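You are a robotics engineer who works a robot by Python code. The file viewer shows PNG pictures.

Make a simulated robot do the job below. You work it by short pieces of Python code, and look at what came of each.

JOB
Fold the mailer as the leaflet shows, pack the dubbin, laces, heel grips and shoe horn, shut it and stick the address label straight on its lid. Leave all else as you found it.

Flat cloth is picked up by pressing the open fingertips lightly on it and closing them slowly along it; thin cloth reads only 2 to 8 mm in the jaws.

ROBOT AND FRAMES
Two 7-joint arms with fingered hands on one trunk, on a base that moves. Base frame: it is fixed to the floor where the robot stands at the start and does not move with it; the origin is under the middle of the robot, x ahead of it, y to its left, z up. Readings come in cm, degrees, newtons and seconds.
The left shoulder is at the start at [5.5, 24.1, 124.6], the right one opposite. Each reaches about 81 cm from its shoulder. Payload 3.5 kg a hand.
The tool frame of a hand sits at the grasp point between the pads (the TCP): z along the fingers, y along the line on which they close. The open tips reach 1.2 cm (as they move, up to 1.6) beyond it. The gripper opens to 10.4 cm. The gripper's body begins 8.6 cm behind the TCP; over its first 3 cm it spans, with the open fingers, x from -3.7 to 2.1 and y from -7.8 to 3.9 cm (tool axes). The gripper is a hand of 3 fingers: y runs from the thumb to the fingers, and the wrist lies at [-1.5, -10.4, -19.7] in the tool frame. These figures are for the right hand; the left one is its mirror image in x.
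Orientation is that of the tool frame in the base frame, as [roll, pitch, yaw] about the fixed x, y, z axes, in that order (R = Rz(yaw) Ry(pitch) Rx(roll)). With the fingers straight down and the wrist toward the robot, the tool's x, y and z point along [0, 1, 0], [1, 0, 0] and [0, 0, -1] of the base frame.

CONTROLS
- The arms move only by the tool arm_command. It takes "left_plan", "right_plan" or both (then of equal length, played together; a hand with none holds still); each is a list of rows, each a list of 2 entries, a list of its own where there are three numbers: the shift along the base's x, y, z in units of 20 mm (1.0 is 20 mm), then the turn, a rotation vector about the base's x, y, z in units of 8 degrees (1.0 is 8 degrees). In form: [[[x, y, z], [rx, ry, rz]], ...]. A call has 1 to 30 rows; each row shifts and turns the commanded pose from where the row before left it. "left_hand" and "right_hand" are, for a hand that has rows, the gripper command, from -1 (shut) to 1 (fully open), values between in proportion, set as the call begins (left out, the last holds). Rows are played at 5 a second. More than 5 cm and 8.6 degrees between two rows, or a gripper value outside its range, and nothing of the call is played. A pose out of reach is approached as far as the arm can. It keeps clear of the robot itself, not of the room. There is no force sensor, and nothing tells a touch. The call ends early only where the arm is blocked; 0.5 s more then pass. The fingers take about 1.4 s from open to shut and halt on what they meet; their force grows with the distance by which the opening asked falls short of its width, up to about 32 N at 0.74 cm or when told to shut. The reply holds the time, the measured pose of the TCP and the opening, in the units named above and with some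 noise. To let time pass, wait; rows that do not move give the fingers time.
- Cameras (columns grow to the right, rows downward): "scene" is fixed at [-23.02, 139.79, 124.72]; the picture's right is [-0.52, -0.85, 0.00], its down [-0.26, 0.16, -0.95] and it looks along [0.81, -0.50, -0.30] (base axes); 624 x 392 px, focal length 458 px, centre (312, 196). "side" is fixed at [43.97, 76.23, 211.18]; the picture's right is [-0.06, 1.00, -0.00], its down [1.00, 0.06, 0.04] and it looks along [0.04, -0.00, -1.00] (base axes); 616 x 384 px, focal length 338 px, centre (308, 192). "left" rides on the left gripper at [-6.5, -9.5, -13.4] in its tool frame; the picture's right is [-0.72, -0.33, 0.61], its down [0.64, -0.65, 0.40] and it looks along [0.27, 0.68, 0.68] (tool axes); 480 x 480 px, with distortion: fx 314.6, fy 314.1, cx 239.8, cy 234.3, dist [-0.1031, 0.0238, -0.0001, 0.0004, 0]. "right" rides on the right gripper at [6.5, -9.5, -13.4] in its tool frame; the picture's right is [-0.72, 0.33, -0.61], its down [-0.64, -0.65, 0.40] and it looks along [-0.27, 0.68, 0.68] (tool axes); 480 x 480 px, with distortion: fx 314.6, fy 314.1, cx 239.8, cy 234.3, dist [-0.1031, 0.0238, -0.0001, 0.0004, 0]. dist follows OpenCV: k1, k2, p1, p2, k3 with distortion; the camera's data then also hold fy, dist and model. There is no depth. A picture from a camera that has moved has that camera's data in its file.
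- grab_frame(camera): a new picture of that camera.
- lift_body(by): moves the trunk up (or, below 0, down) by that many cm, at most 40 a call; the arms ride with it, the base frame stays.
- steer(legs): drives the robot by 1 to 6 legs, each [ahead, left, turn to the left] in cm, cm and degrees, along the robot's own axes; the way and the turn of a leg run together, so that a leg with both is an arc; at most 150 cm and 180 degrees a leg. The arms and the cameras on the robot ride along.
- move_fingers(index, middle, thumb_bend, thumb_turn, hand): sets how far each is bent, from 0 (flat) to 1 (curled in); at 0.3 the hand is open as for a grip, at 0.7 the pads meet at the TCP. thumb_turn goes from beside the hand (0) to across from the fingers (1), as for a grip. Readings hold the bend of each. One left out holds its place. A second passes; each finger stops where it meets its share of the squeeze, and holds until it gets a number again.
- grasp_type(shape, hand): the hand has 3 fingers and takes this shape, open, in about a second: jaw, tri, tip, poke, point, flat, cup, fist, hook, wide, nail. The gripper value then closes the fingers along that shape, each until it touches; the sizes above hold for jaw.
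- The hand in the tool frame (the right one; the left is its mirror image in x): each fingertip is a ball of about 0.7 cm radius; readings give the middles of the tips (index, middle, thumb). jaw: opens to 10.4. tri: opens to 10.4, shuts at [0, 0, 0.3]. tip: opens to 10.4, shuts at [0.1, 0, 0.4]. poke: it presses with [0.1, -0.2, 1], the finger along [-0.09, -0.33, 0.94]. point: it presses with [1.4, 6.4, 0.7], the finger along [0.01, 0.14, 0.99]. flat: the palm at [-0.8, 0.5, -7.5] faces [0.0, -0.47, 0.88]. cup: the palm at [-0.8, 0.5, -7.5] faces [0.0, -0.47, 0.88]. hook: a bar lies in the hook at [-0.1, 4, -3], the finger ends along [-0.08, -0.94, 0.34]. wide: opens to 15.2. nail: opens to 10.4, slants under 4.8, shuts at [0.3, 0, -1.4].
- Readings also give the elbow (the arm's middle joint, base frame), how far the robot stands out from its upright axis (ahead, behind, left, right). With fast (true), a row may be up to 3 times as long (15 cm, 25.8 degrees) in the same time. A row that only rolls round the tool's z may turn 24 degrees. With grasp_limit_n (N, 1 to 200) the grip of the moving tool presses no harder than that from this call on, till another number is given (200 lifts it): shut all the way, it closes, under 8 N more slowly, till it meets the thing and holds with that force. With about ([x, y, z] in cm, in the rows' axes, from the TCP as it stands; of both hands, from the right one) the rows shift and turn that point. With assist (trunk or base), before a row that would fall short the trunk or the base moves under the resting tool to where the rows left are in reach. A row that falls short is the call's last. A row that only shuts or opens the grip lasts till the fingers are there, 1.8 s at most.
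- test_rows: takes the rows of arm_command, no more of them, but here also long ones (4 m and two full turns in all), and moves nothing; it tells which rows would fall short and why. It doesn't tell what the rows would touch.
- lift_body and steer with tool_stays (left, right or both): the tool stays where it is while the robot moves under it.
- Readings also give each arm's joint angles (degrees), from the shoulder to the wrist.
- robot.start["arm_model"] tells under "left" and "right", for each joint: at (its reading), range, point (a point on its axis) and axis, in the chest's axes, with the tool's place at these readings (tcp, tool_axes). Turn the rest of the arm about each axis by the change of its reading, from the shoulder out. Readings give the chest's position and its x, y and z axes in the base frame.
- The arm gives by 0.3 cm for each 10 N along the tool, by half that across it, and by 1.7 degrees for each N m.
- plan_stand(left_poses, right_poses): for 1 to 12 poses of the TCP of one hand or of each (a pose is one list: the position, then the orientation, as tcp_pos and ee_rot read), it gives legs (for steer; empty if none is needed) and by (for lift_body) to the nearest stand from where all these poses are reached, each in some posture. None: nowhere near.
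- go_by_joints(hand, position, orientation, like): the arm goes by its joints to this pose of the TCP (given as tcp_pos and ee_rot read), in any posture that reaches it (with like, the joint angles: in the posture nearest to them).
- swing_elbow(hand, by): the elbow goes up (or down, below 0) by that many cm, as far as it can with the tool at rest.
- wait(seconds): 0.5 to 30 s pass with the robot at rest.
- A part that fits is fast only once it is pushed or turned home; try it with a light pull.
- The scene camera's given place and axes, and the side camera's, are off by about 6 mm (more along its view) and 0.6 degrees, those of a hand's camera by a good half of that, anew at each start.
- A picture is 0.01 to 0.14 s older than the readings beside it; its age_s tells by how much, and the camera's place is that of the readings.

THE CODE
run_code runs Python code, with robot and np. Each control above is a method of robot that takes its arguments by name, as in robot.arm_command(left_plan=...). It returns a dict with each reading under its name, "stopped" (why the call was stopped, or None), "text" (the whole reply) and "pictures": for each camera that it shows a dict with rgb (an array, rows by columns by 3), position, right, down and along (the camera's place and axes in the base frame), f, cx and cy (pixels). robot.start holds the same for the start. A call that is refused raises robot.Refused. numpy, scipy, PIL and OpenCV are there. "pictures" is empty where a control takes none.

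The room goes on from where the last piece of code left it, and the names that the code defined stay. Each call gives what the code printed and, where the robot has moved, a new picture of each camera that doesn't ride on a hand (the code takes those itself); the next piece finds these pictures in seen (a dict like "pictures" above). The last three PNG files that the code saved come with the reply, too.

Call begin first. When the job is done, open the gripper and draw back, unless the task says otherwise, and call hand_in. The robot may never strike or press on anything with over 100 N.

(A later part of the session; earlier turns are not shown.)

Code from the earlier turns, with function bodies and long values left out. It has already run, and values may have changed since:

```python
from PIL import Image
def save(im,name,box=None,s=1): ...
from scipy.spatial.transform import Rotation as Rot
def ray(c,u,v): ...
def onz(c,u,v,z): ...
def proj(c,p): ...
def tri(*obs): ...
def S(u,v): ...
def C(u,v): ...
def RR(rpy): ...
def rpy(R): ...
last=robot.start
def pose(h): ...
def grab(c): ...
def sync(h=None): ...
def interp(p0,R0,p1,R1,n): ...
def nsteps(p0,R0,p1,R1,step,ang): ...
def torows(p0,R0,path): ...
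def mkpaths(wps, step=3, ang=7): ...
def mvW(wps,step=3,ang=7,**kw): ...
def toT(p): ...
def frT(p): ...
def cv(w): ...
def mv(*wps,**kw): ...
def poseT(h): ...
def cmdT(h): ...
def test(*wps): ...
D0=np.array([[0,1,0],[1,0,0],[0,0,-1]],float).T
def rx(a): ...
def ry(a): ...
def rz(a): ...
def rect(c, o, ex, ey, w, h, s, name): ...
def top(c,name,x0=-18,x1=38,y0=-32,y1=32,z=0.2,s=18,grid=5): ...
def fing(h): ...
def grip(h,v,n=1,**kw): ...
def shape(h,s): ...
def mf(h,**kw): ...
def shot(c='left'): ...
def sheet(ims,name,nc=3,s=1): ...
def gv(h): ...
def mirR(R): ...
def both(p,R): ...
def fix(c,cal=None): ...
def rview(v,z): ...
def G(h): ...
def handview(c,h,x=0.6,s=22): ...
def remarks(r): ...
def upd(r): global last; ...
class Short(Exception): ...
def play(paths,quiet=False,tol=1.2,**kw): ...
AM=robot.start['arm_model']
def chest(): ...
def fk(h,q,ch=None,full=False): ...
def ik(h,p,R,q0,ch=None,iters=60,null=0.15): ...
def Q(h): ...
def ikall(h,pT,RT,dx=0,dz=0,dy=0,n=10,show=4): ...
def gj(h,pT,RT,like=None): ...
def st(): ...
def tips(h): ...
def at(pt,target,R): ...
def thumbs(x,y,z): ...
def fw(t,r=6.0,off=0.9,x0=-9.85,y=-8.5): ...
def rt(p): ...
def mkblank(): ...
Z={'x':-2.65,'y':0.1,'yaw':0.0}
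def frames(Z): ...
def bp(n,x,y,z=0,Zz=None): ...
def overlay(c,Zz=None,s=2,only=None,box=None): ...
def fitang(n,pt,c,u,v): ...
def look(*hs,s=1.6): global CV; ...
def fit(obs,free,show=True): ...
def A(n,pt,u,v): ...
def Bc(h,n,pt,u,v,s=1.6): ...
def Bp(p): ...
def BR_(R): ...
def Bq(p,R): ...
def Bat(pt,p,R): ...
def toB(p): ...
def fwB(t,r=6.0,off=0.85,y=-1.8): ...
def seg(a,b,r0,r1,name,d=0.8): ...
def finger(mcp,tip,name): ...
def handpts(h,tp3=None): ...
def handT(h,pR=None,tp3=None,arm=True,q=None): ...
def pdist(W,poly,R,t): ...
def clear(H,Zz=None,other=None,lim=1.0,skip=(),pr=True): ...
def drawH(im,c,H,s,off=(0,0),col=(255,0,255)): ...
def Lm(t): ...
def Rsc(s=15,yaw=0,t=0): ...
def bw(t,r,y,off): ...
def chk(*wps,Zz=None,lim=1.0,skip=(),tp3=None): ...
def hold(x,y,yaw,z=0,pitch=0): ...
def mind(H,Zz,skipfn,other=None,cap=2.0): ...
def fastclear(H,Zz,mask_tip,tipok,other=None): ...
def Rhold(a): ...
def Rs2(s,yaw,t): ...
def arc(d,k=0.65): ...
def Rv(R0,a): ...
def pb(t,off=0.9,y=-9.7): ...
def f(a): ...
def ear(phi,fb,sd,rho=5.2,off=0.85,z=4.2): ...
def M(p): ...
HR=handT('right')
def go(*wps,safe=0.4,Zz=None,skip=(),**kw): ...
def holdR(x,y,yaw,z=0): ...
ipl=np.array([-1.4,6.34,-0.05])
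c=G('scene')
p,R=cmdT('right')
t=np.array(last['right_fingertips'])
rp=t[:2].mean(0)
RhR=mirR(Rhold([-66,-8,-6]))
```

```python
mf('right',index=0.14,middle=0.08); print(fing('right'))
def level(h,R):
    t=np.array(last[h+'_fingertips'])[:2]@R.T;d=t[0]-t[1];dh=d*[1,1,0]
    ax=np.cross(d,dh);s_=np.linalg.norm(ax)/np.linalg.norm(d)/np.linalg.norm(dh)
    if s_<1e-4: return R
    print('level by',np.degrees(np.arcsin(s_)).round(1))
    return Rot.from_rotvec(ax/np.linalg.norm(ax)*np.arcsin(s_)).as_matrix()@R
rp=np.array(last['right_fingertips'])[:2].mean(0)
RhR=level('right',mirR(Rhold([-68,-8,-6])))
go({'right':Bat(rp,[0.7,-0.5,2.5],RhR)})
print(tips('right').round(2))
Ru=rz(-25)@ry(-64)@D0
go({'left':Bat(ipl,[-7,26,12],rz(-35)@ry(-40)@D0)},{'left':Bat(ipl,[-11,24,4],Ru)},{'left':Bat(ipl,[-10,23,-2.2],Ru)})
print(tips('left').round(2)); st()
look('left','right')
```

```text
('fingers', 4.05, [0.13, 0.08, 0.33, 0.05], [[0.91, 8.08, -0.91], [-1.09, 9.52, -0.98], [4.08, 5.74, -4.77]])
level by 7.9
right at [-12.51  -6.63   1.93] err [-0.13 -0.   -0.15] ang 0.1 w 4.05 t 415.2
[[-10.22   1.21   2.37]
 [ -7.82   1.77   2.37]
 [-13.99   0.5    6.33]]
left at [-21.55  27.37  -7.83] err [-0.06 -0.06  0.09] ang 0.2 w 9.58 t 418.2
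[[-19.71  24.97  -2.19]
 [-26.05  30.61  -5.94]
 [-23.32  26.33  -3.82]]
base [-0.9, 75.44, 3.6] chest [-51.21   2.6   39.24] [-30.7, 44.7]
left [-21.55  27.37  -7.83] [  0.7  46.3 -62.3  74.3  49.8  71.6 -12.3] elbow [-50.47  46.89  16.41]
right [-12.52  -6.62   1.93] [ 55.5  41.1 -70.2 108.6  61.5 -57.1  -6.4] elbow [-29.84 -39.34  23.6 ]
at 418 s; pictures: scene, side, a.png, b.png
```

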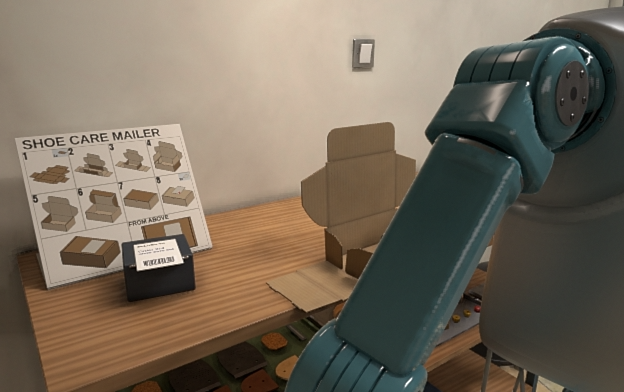

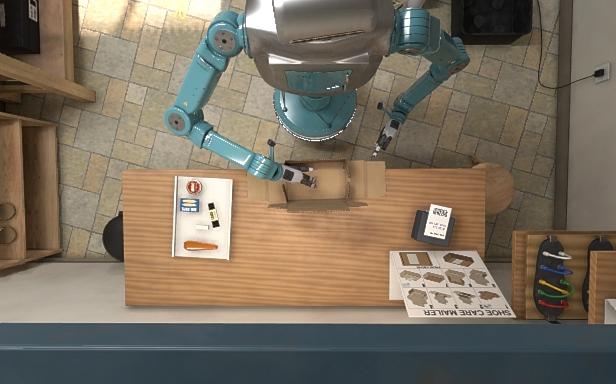

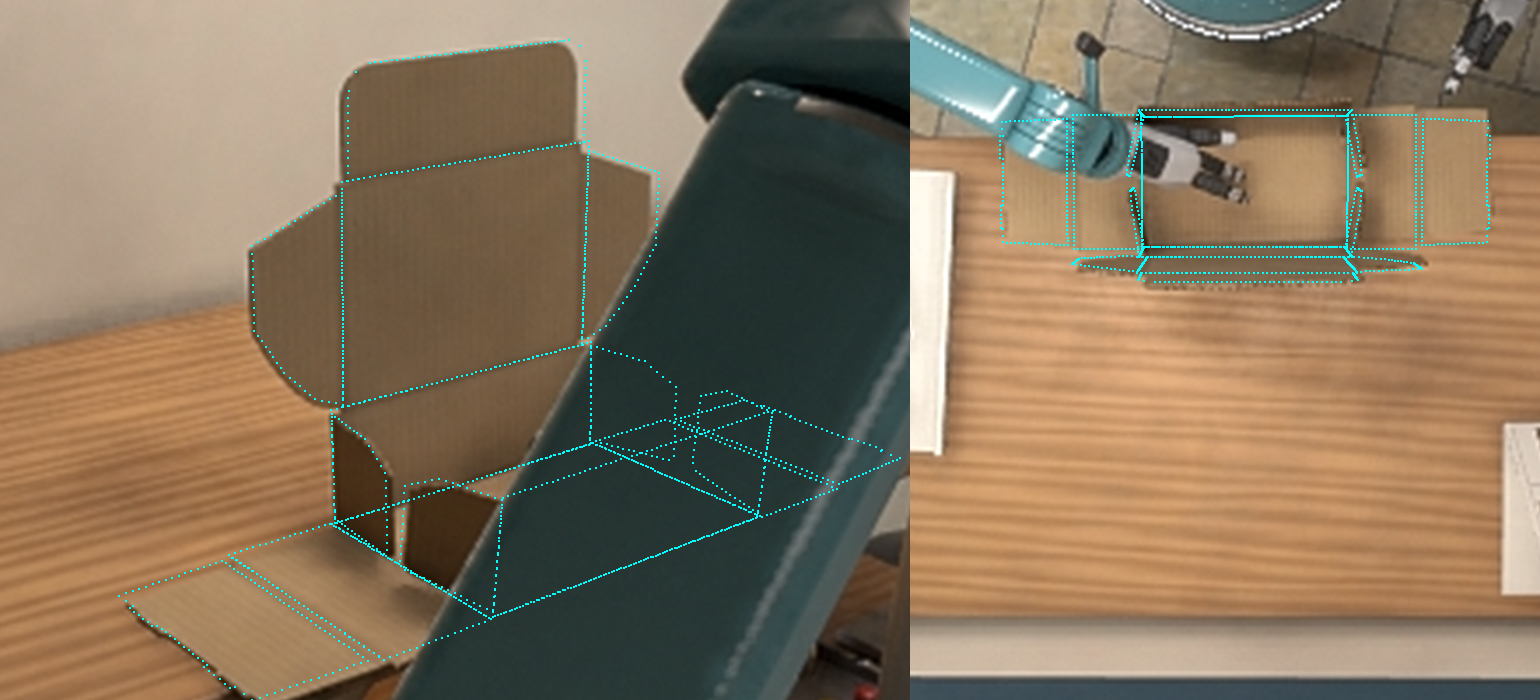

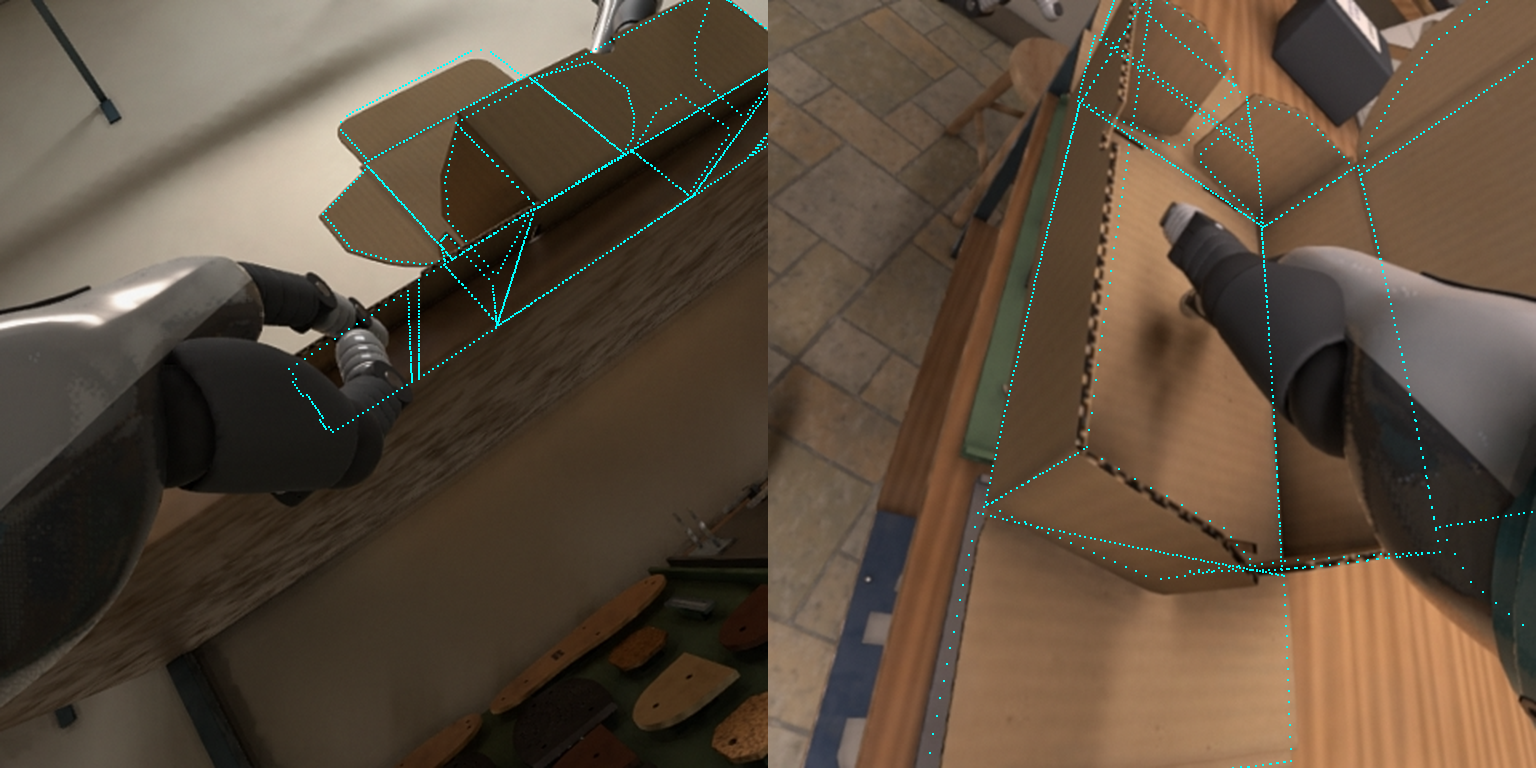

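```python
fit([A('iL',(-6.6,26.45),1487,111),A('iL',(6.6,26.45),1489,235),A('iR',(-6.6,-26.45),1001,122),A('iR',(6.6,-26.45),1001,243),A('sL',(-7.3,18.7),1414,106),A('sR',(-7.3,-18.7),1072,114)],['x','y','yaw'])
mv({'right':Bat(rp,[0.7,-0.5,0.3],RhR)},step=1)
print(tips('right').round(2),fing('right'))
mv({'left':at(ipl,[-15.8,25,-2.2],Ru)},step=1.5)
mv({'left':at(ipl,[-15.8,24.9,1.3],Ru)},{'left':at(ipl,[-14.6,24.6,2.6],Ru)},step=1)
Z['sL']=20
print(toB(tips('left')[0]))
look('left','right')
```

```text
{'x': -10.09, 'y': 1.95, 'yaw': 1.09} res [0.4 0.7 0.  0.9 0.3 0.1]
right at [-12.79  -6.61   0.21] err [-0.08  0.12  0.33] ang 0.9 w 4.05 t 419.3
[[-10.59   1.35   0.87]
 [ -8.2    1.87   0.98]
 [-14.43   0.43   4.69]] ('fingers', 4.05, [0.12, 0.08, 0.33, 0.05], [[0.88, 8.18, -1.03], [-1.15, 9.53, -1.18], [4.08, 5.74, -4.77]])
left at [-17.9   27.47  -7.84] err [-0.21  0.04  0.08] ang 0.2 w 9.58 t 420.5
left at [-16.7   26.95  -3.11] err [-0.22 -0.08  0.01] ang 0.1 w 9.58 t 422.2
[-4.3  22.78  2.44]
at 422 s; pictures: scene, side, a.png, b.png
```

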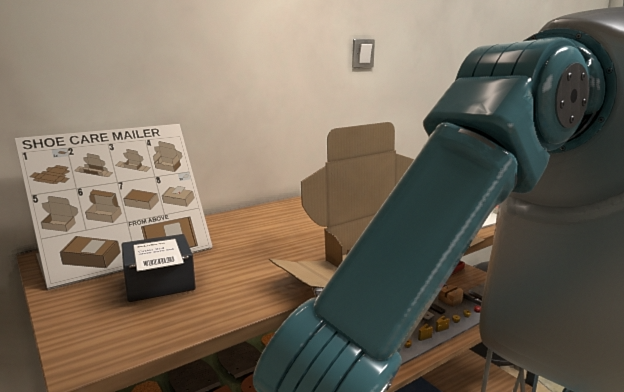

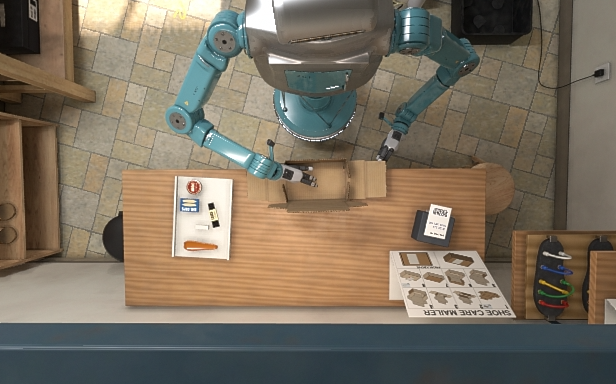

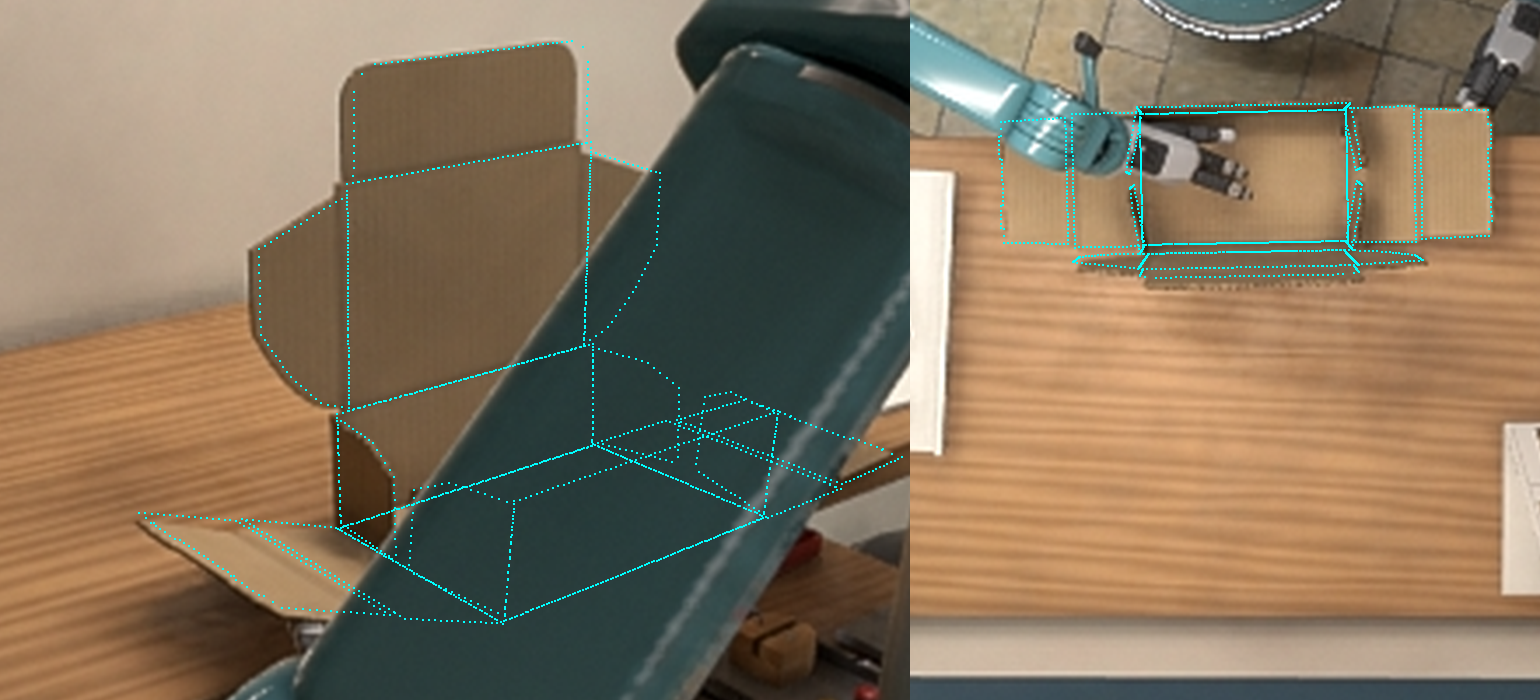

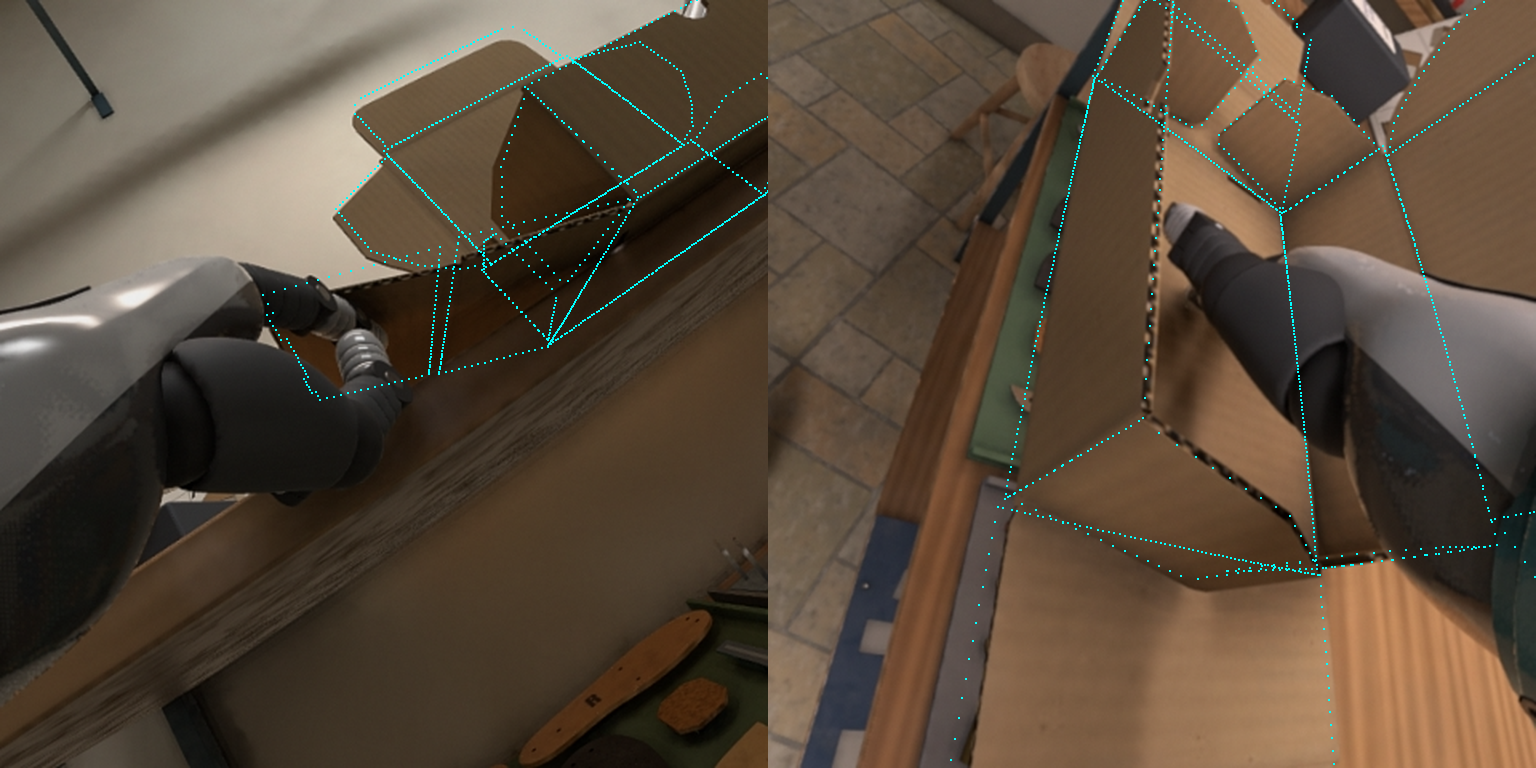

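```python
Z['x']=-9.95
def sw(th,r,o,x,s=1):
    t=np.radians(th);return [x,s*(11.25+r*np.cos(t)+o*np.sin(t)),0.05+r*np.sin(t)-o*np.cos(t)]
wps=[]
for th in np.arange(26,67,8):
    f=(th-19)/47
    R=rz(-25-20*f)@ry(-64+8*f)@D0
    wps.append({'left':Bat(ipl,sw(th,11.6,1.5-0.5*f,-4.3),R)})
Zz=dict(Z,sL=66)
chk(*wps,skip=('iL','sL','pL'))
clear(handT('left',wps[-1]['left']),Zz,lim=1.5)
mv(*wps,step=1.7)
Z['sL']=66
look('left','right')
```

```text
chk n 6 {} margin {'left': 35} err {'left': np.float64(0.0)}
    {'idxT/iL': 0.3, 'idx2/iL': 0.9, 'idx1/iL': 1.4}
left at [-16.04  22.26   4.78] err [ 0.08  0.08 -0.18] ang 0.3 w 0.0 t 424.1
at 424 s; pictures: scene, side, a.png, b.png
```

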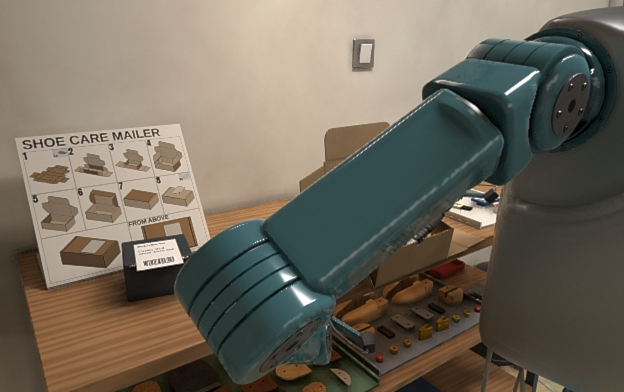

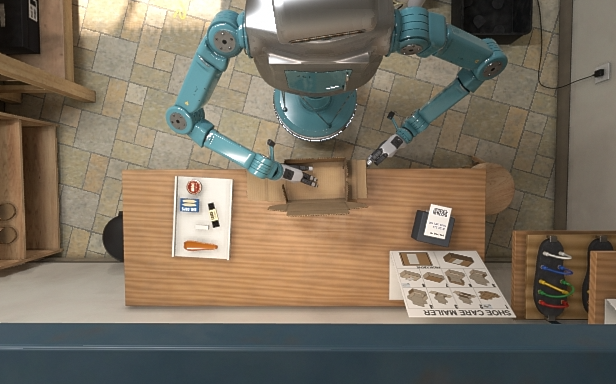

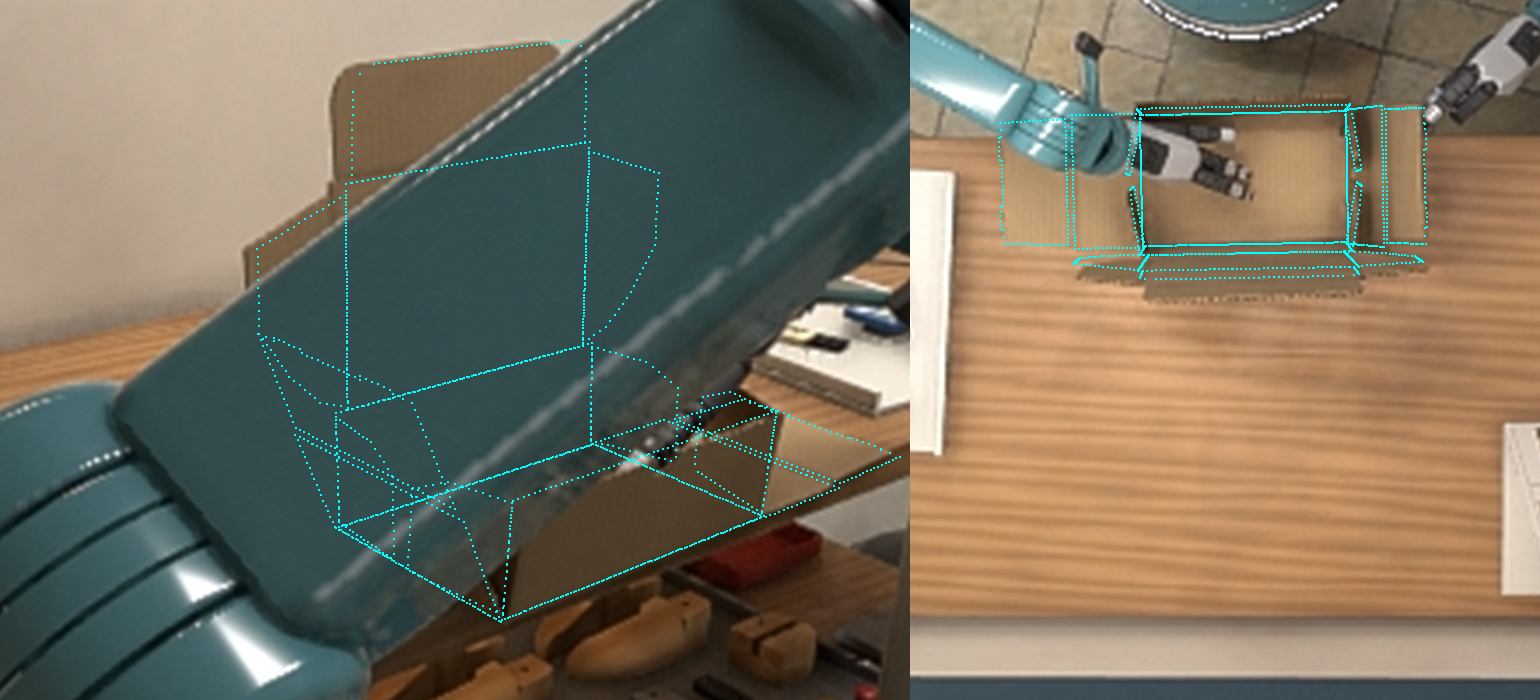

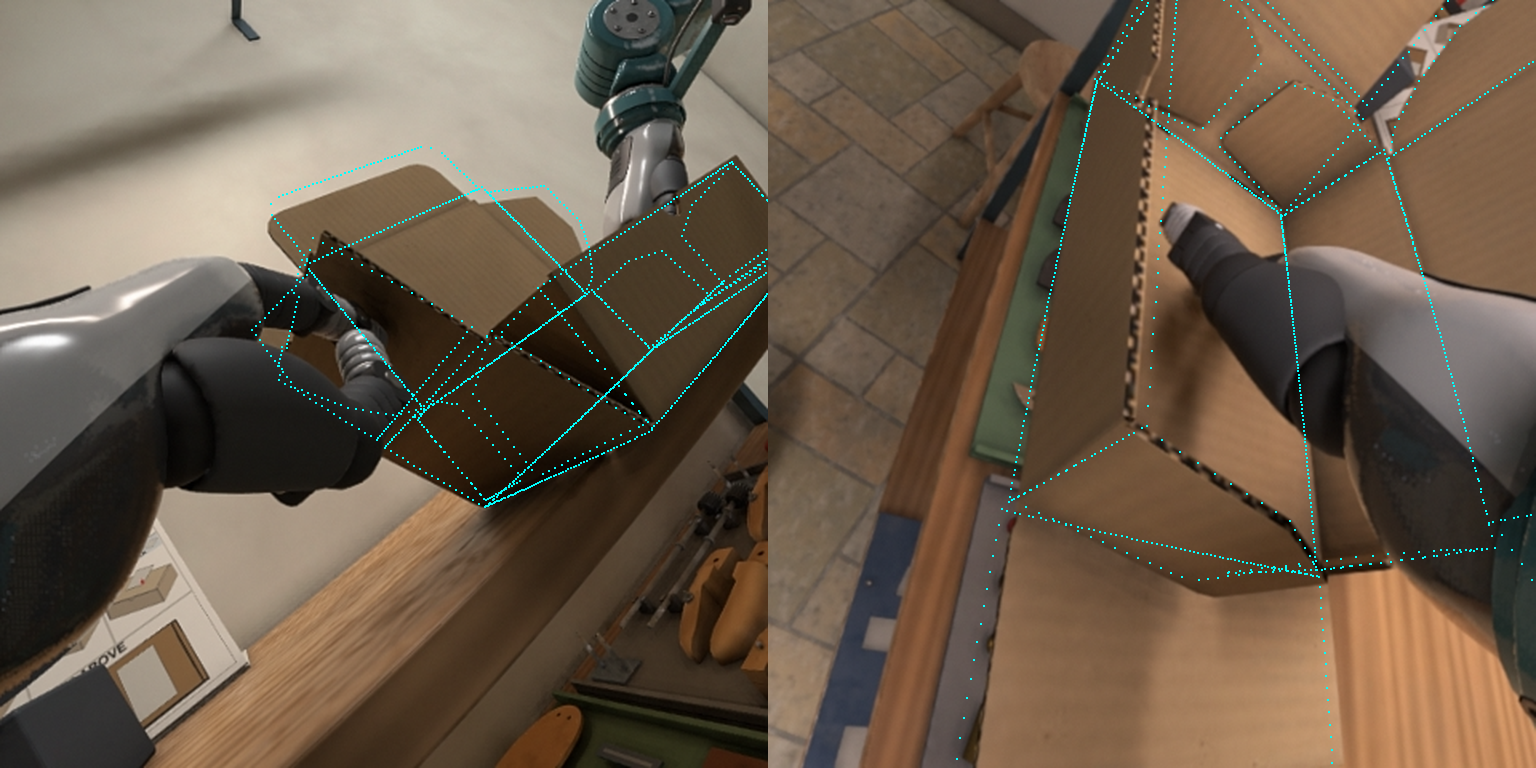

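```python
print(fing('left'))
R=cmdT('left')[1]
mv(*[{'left':Bat(ipl,sw(th,11.6,1.0,-4.3),R)} for th in (55,44,33,26)],step=2.2)
Z.update(sL=40,B=83.5,F=85.5)
print(fing('left'))
look('left','right')
```

```text
('point', 0.0, [0.29, 1.0, 0.98, 0.87], [[-1.33, 6.34, -0.01], [1.02, -0.67, -5.73], [-1.7, 3.1, -2.79]])
left at [-16.29  27.3   -1.19] err [-0.01 -0.09 -0.14] ang 0.4 w 9.61 t 426.0
('point', 9.61, [0.29, 1.0, 0.98, 0.87], [[-1.41, 6.24, 0.07], [1.02, -0.67, -5.73], [-1.7, 3.1, -2.79]])
at 426 s; pictures: scene, side, a.png, b.png
```

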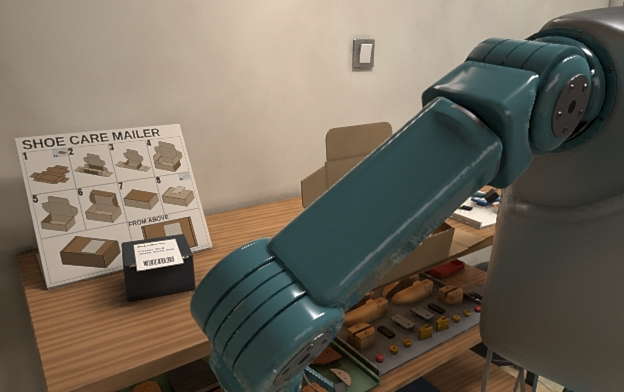

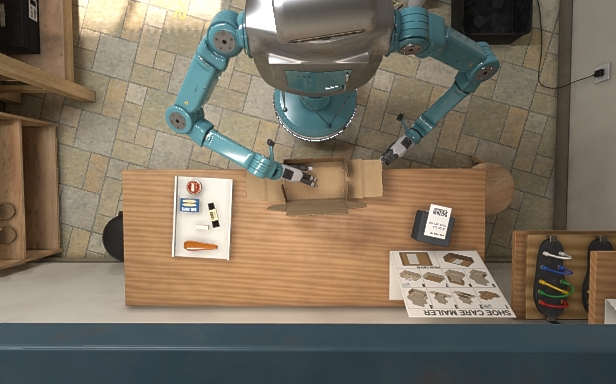

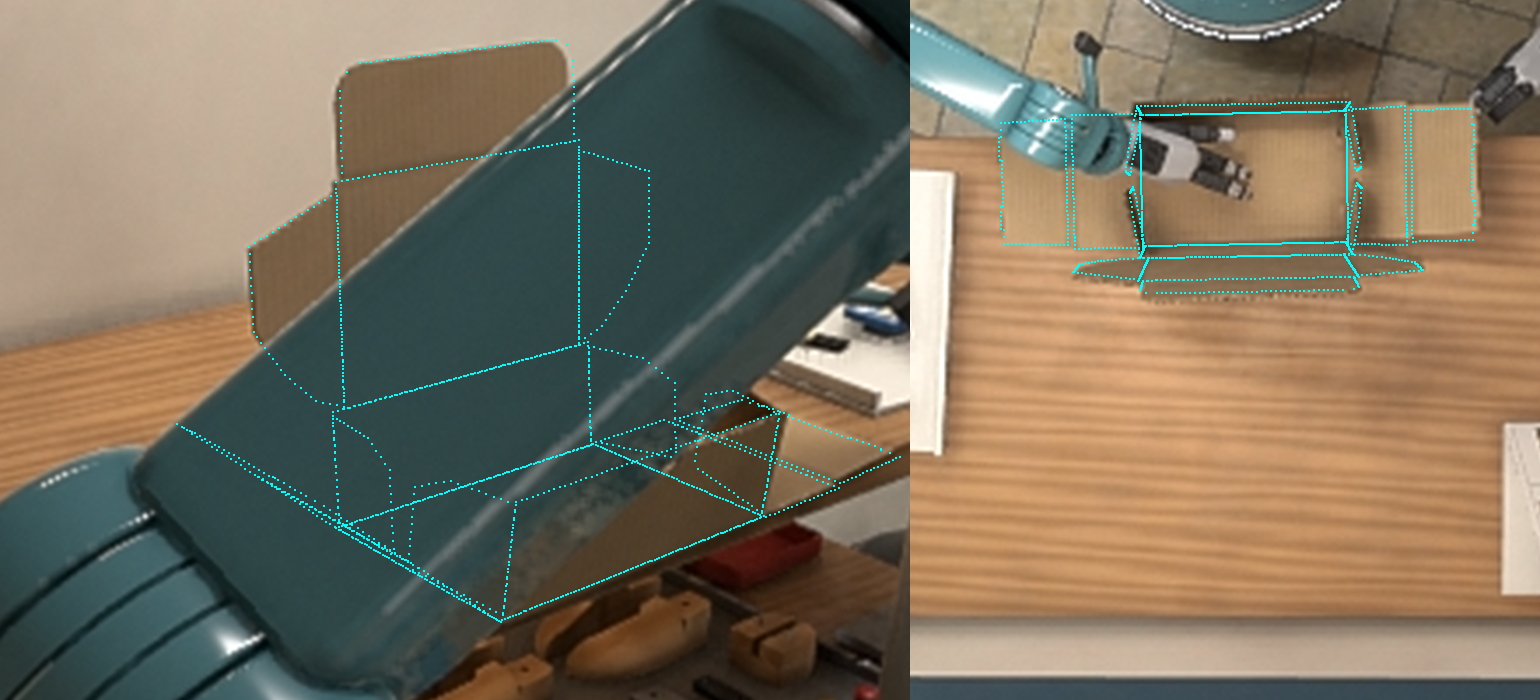

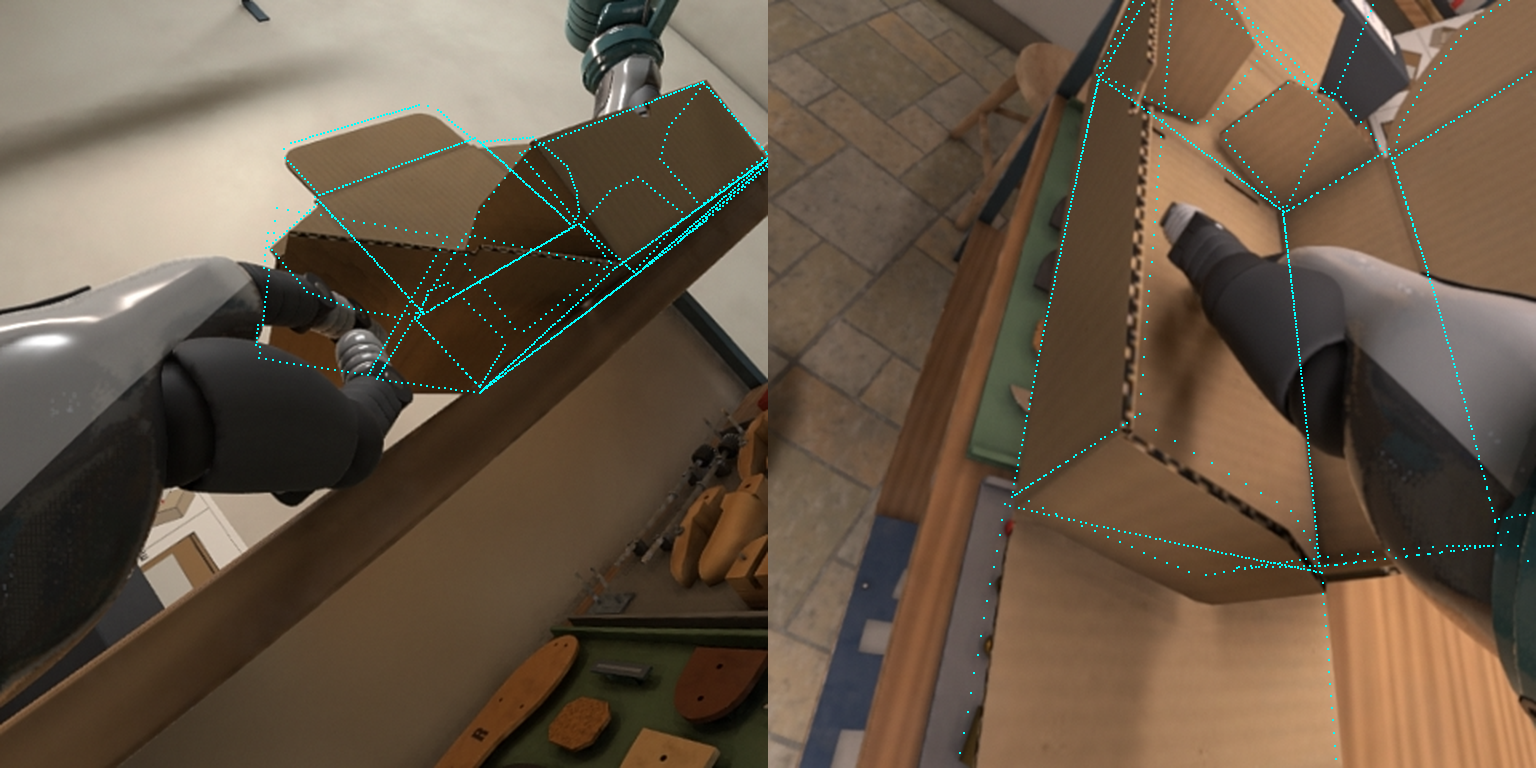

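```python
fit([Bc('left','iL',(-6.6,26.45),290,234),Bc('left','sL',(-7.3,18.7),478,254),Bc('left','F',(-14.35,11),533,141),Bc('left','F',(-14.35,-11),706,81),Bc('right','floor',(7.15,-11.25),1325,582),Bc('right','floor',(-7.15,-11.25),1017,516),Bc('right','floor',(7.15,11.25),1285,213),Bc('right','F',(-14.35,-11),1128,428),Bc('left','lid',(28.35,10.1),322,198),A('lid',(28.35,10.1),335,182),A('iR',(-6.6,-26.45),1001,118),A('iR',(6.6,-26.45),1002,241)],['x','y','yaw','sL','F','B'])
R1=rz(-55)@ry(-55)@D0
w0=[{'left':Bat(ipl,sw(24,12,1.0,-1.3),R1)}]
chk(*w0,lim=1.2)
wps=[]
for th in np.arange(34,91,8):
    f=(th-34)/56
    wps.append({'left':Bat(ipl,sw(th,11.6-4.0*0,0.9,-1.3),rz(-55-10*f)@ry(-55+15*f)@D0)})
chk(*w0,*wps,skip=('iL','sL','pL'))
for w,th in zip(wps,np.arange(34,91,8)): clear(handT('left',w['left']),dict(Z,sL=th),lim=0.7)
```

```text
{'x': -9.82, 'y': 1.68, 'yaw': 1.75, 'sL': 33.53, 'F': 81.81, 'B': 83.03} res [5.  5.5 3.  1.5 3.  2.3 1.2 1.9 3.3 0.5 2.8 1.9]
chk n 2 {'l:th2/table': (-0.5, 1), 'l:mid2/table': (-0.5, 1), 'l:thT/table': (-0.4, 1), 'l:mid1/table': (0.8, 1), 'l:th1/table': (1.2, 1)} margin {'left': 59} err {'left': np.float64(0.0)}
chk n 10 {'l:mid2/table': (-0.5, 1), 'l:th2/table': (-0.5, 1), 'l:thT/table': (-0.4, 1), 'l:mid1/table': (0.8, 1)} margin {'left': 36} err {'left': np.float64(0.0)}
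    {'idx1/iL': 0.0, 'idxT/iL': 0.1, 'idx2/iL': 0.1}
    {'idxT/iL': 0.1, 'idx2/iL': 0.3, 'idx1/iL': 0.4}
    {'idxT/iL': 0.1, 'idx2/iL': 0.4}
    {'idxT/iL': 0.1, 'idx2/iL': 0.6}
    {'idxT/iL': 0.1}
    {'idxT/iL': 0.0}
    {'idxT/iL': 0.0}
    {'idxT/iL': 0.0}
at 426 s; pictures: none, as the robot has not moved
```

```python
R1=rz(-52)@ry(-52)@D0
w0=[{'left':Bat(ipl,sw(28,13.2,1.0,-4.0),cmdT('left')[1])},{'left':Bat(ipl,sw(29,13.2,1.0,-1.5),R1)}]
chk(*w0,lim=1.2)
ths=list(np.arange(37,87,8))+[89]
wps=[]
for th in ths:
    f=(th-34)/56
    wps.append({'left':Bat(ipl,sw(th,13.0,0.9,-1.5),rz(-52-10*f)@ry(-52+12*f)@D0)})
go(*w0,safe=0.2,skip=('iL',))
go(*wps,skip=('iL','sL','pL'),step=1.7)
Z['sL']=88
look('left','right')
```

```text
chk n 3 {'l:idx1/iL': (1.0, 2), 'l:idx2/iL': (1.1, 2), 'l:idxT/iL': (1.2, 2), 'l:th2/table': (1.2, 2)} margin {'left': 51} err {'left': np.float64(0.0)}
left at [-13.39  28.78   0.54] err [ 0.03  0.01 -0.01] ang 0.2 w 9.61 t 427.1
left at [-12.94  18.95   8.84] err [-0.06  0.08 -0.06] ang 0.3 w 0.01 t 430.6
at 431 s; pictures: scene, side, a.png, b.png
```

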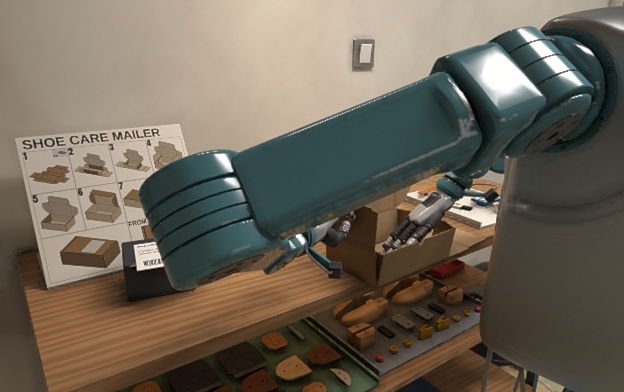

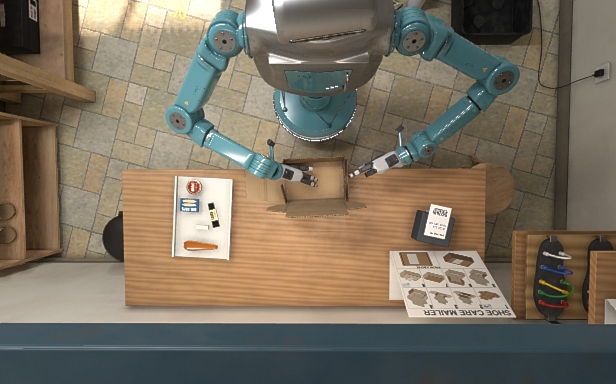

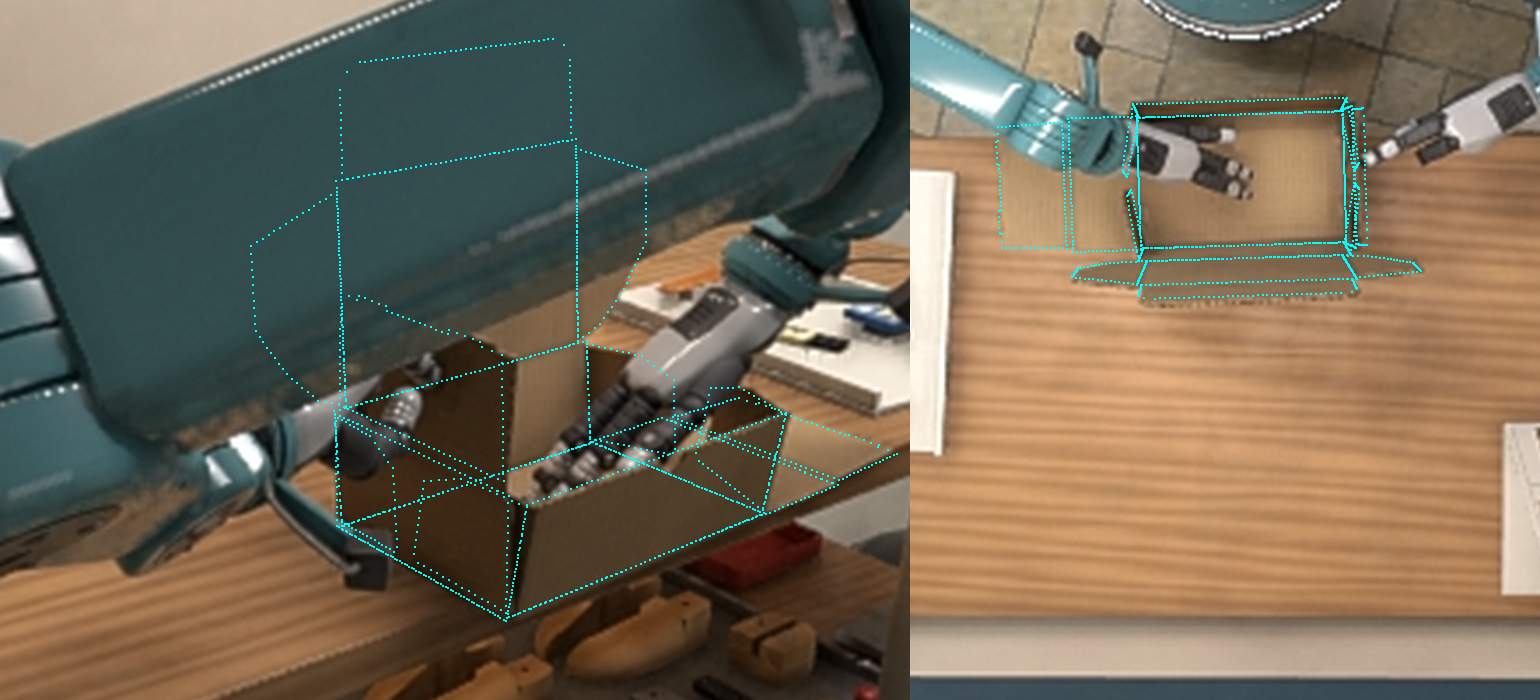

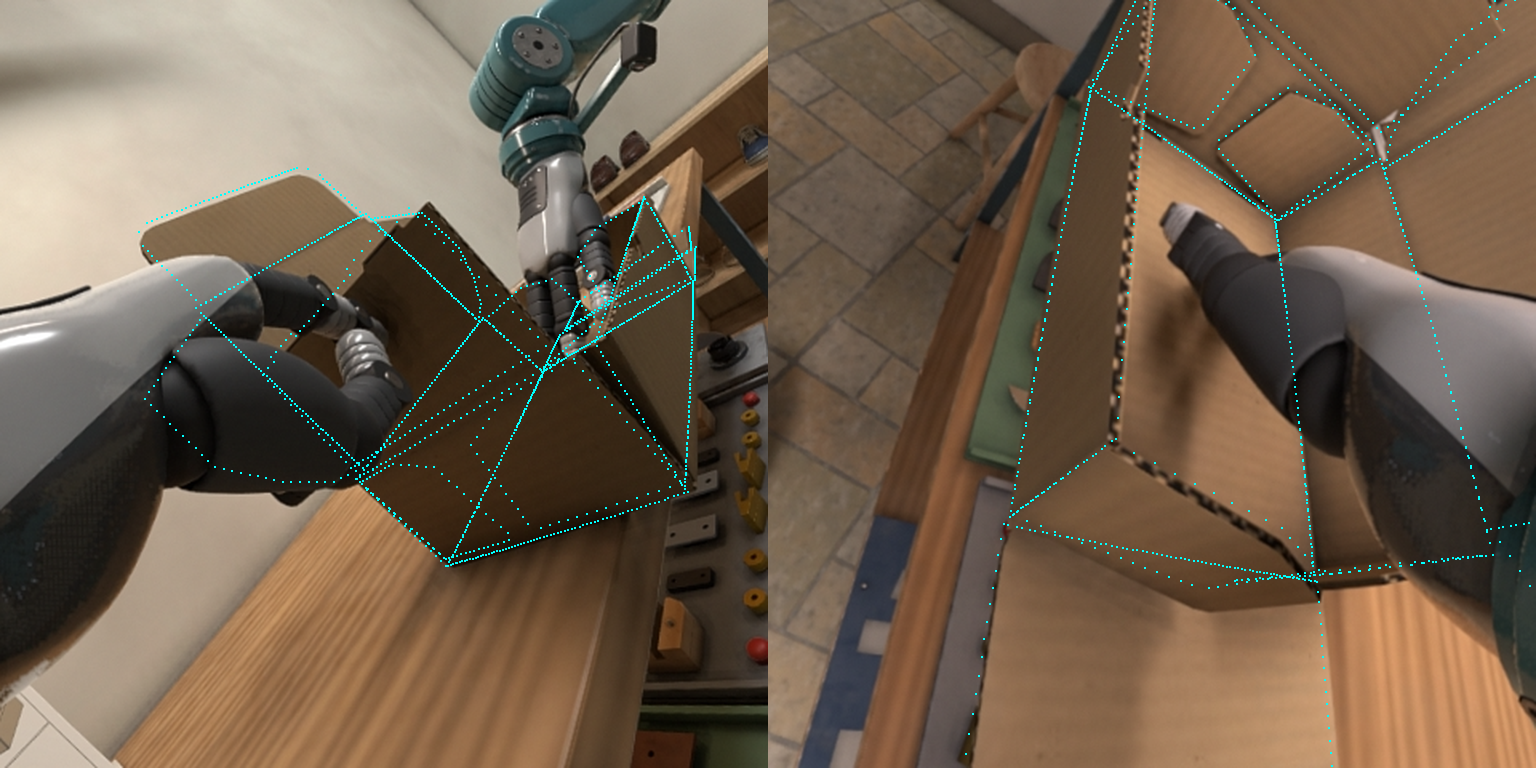

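```python
R=cmdT('left')[1]
mv(*[{'left':Bat(ipl,sw(th,13.0,0.9,-1.5),R)} for th in (78,66,55,46)],step=2.5)
Z['sL']=58
mv({'right':Bat(rp,[0.7,-0.5,3],RhR)},step=1.5)
look('left','right')
```

```text
left at [-13.52  27.3    4.67] err [-0.23 -0.08  0.03] ang 0.0 w 0.01 t 432.3
right at [-12.37  -7.04   2.62] err [-0.04 -0.01  0.04] ang 0.2 w 3.92 t 433.2
at 433 s; pictures: scene, side, a.png, b.png
```

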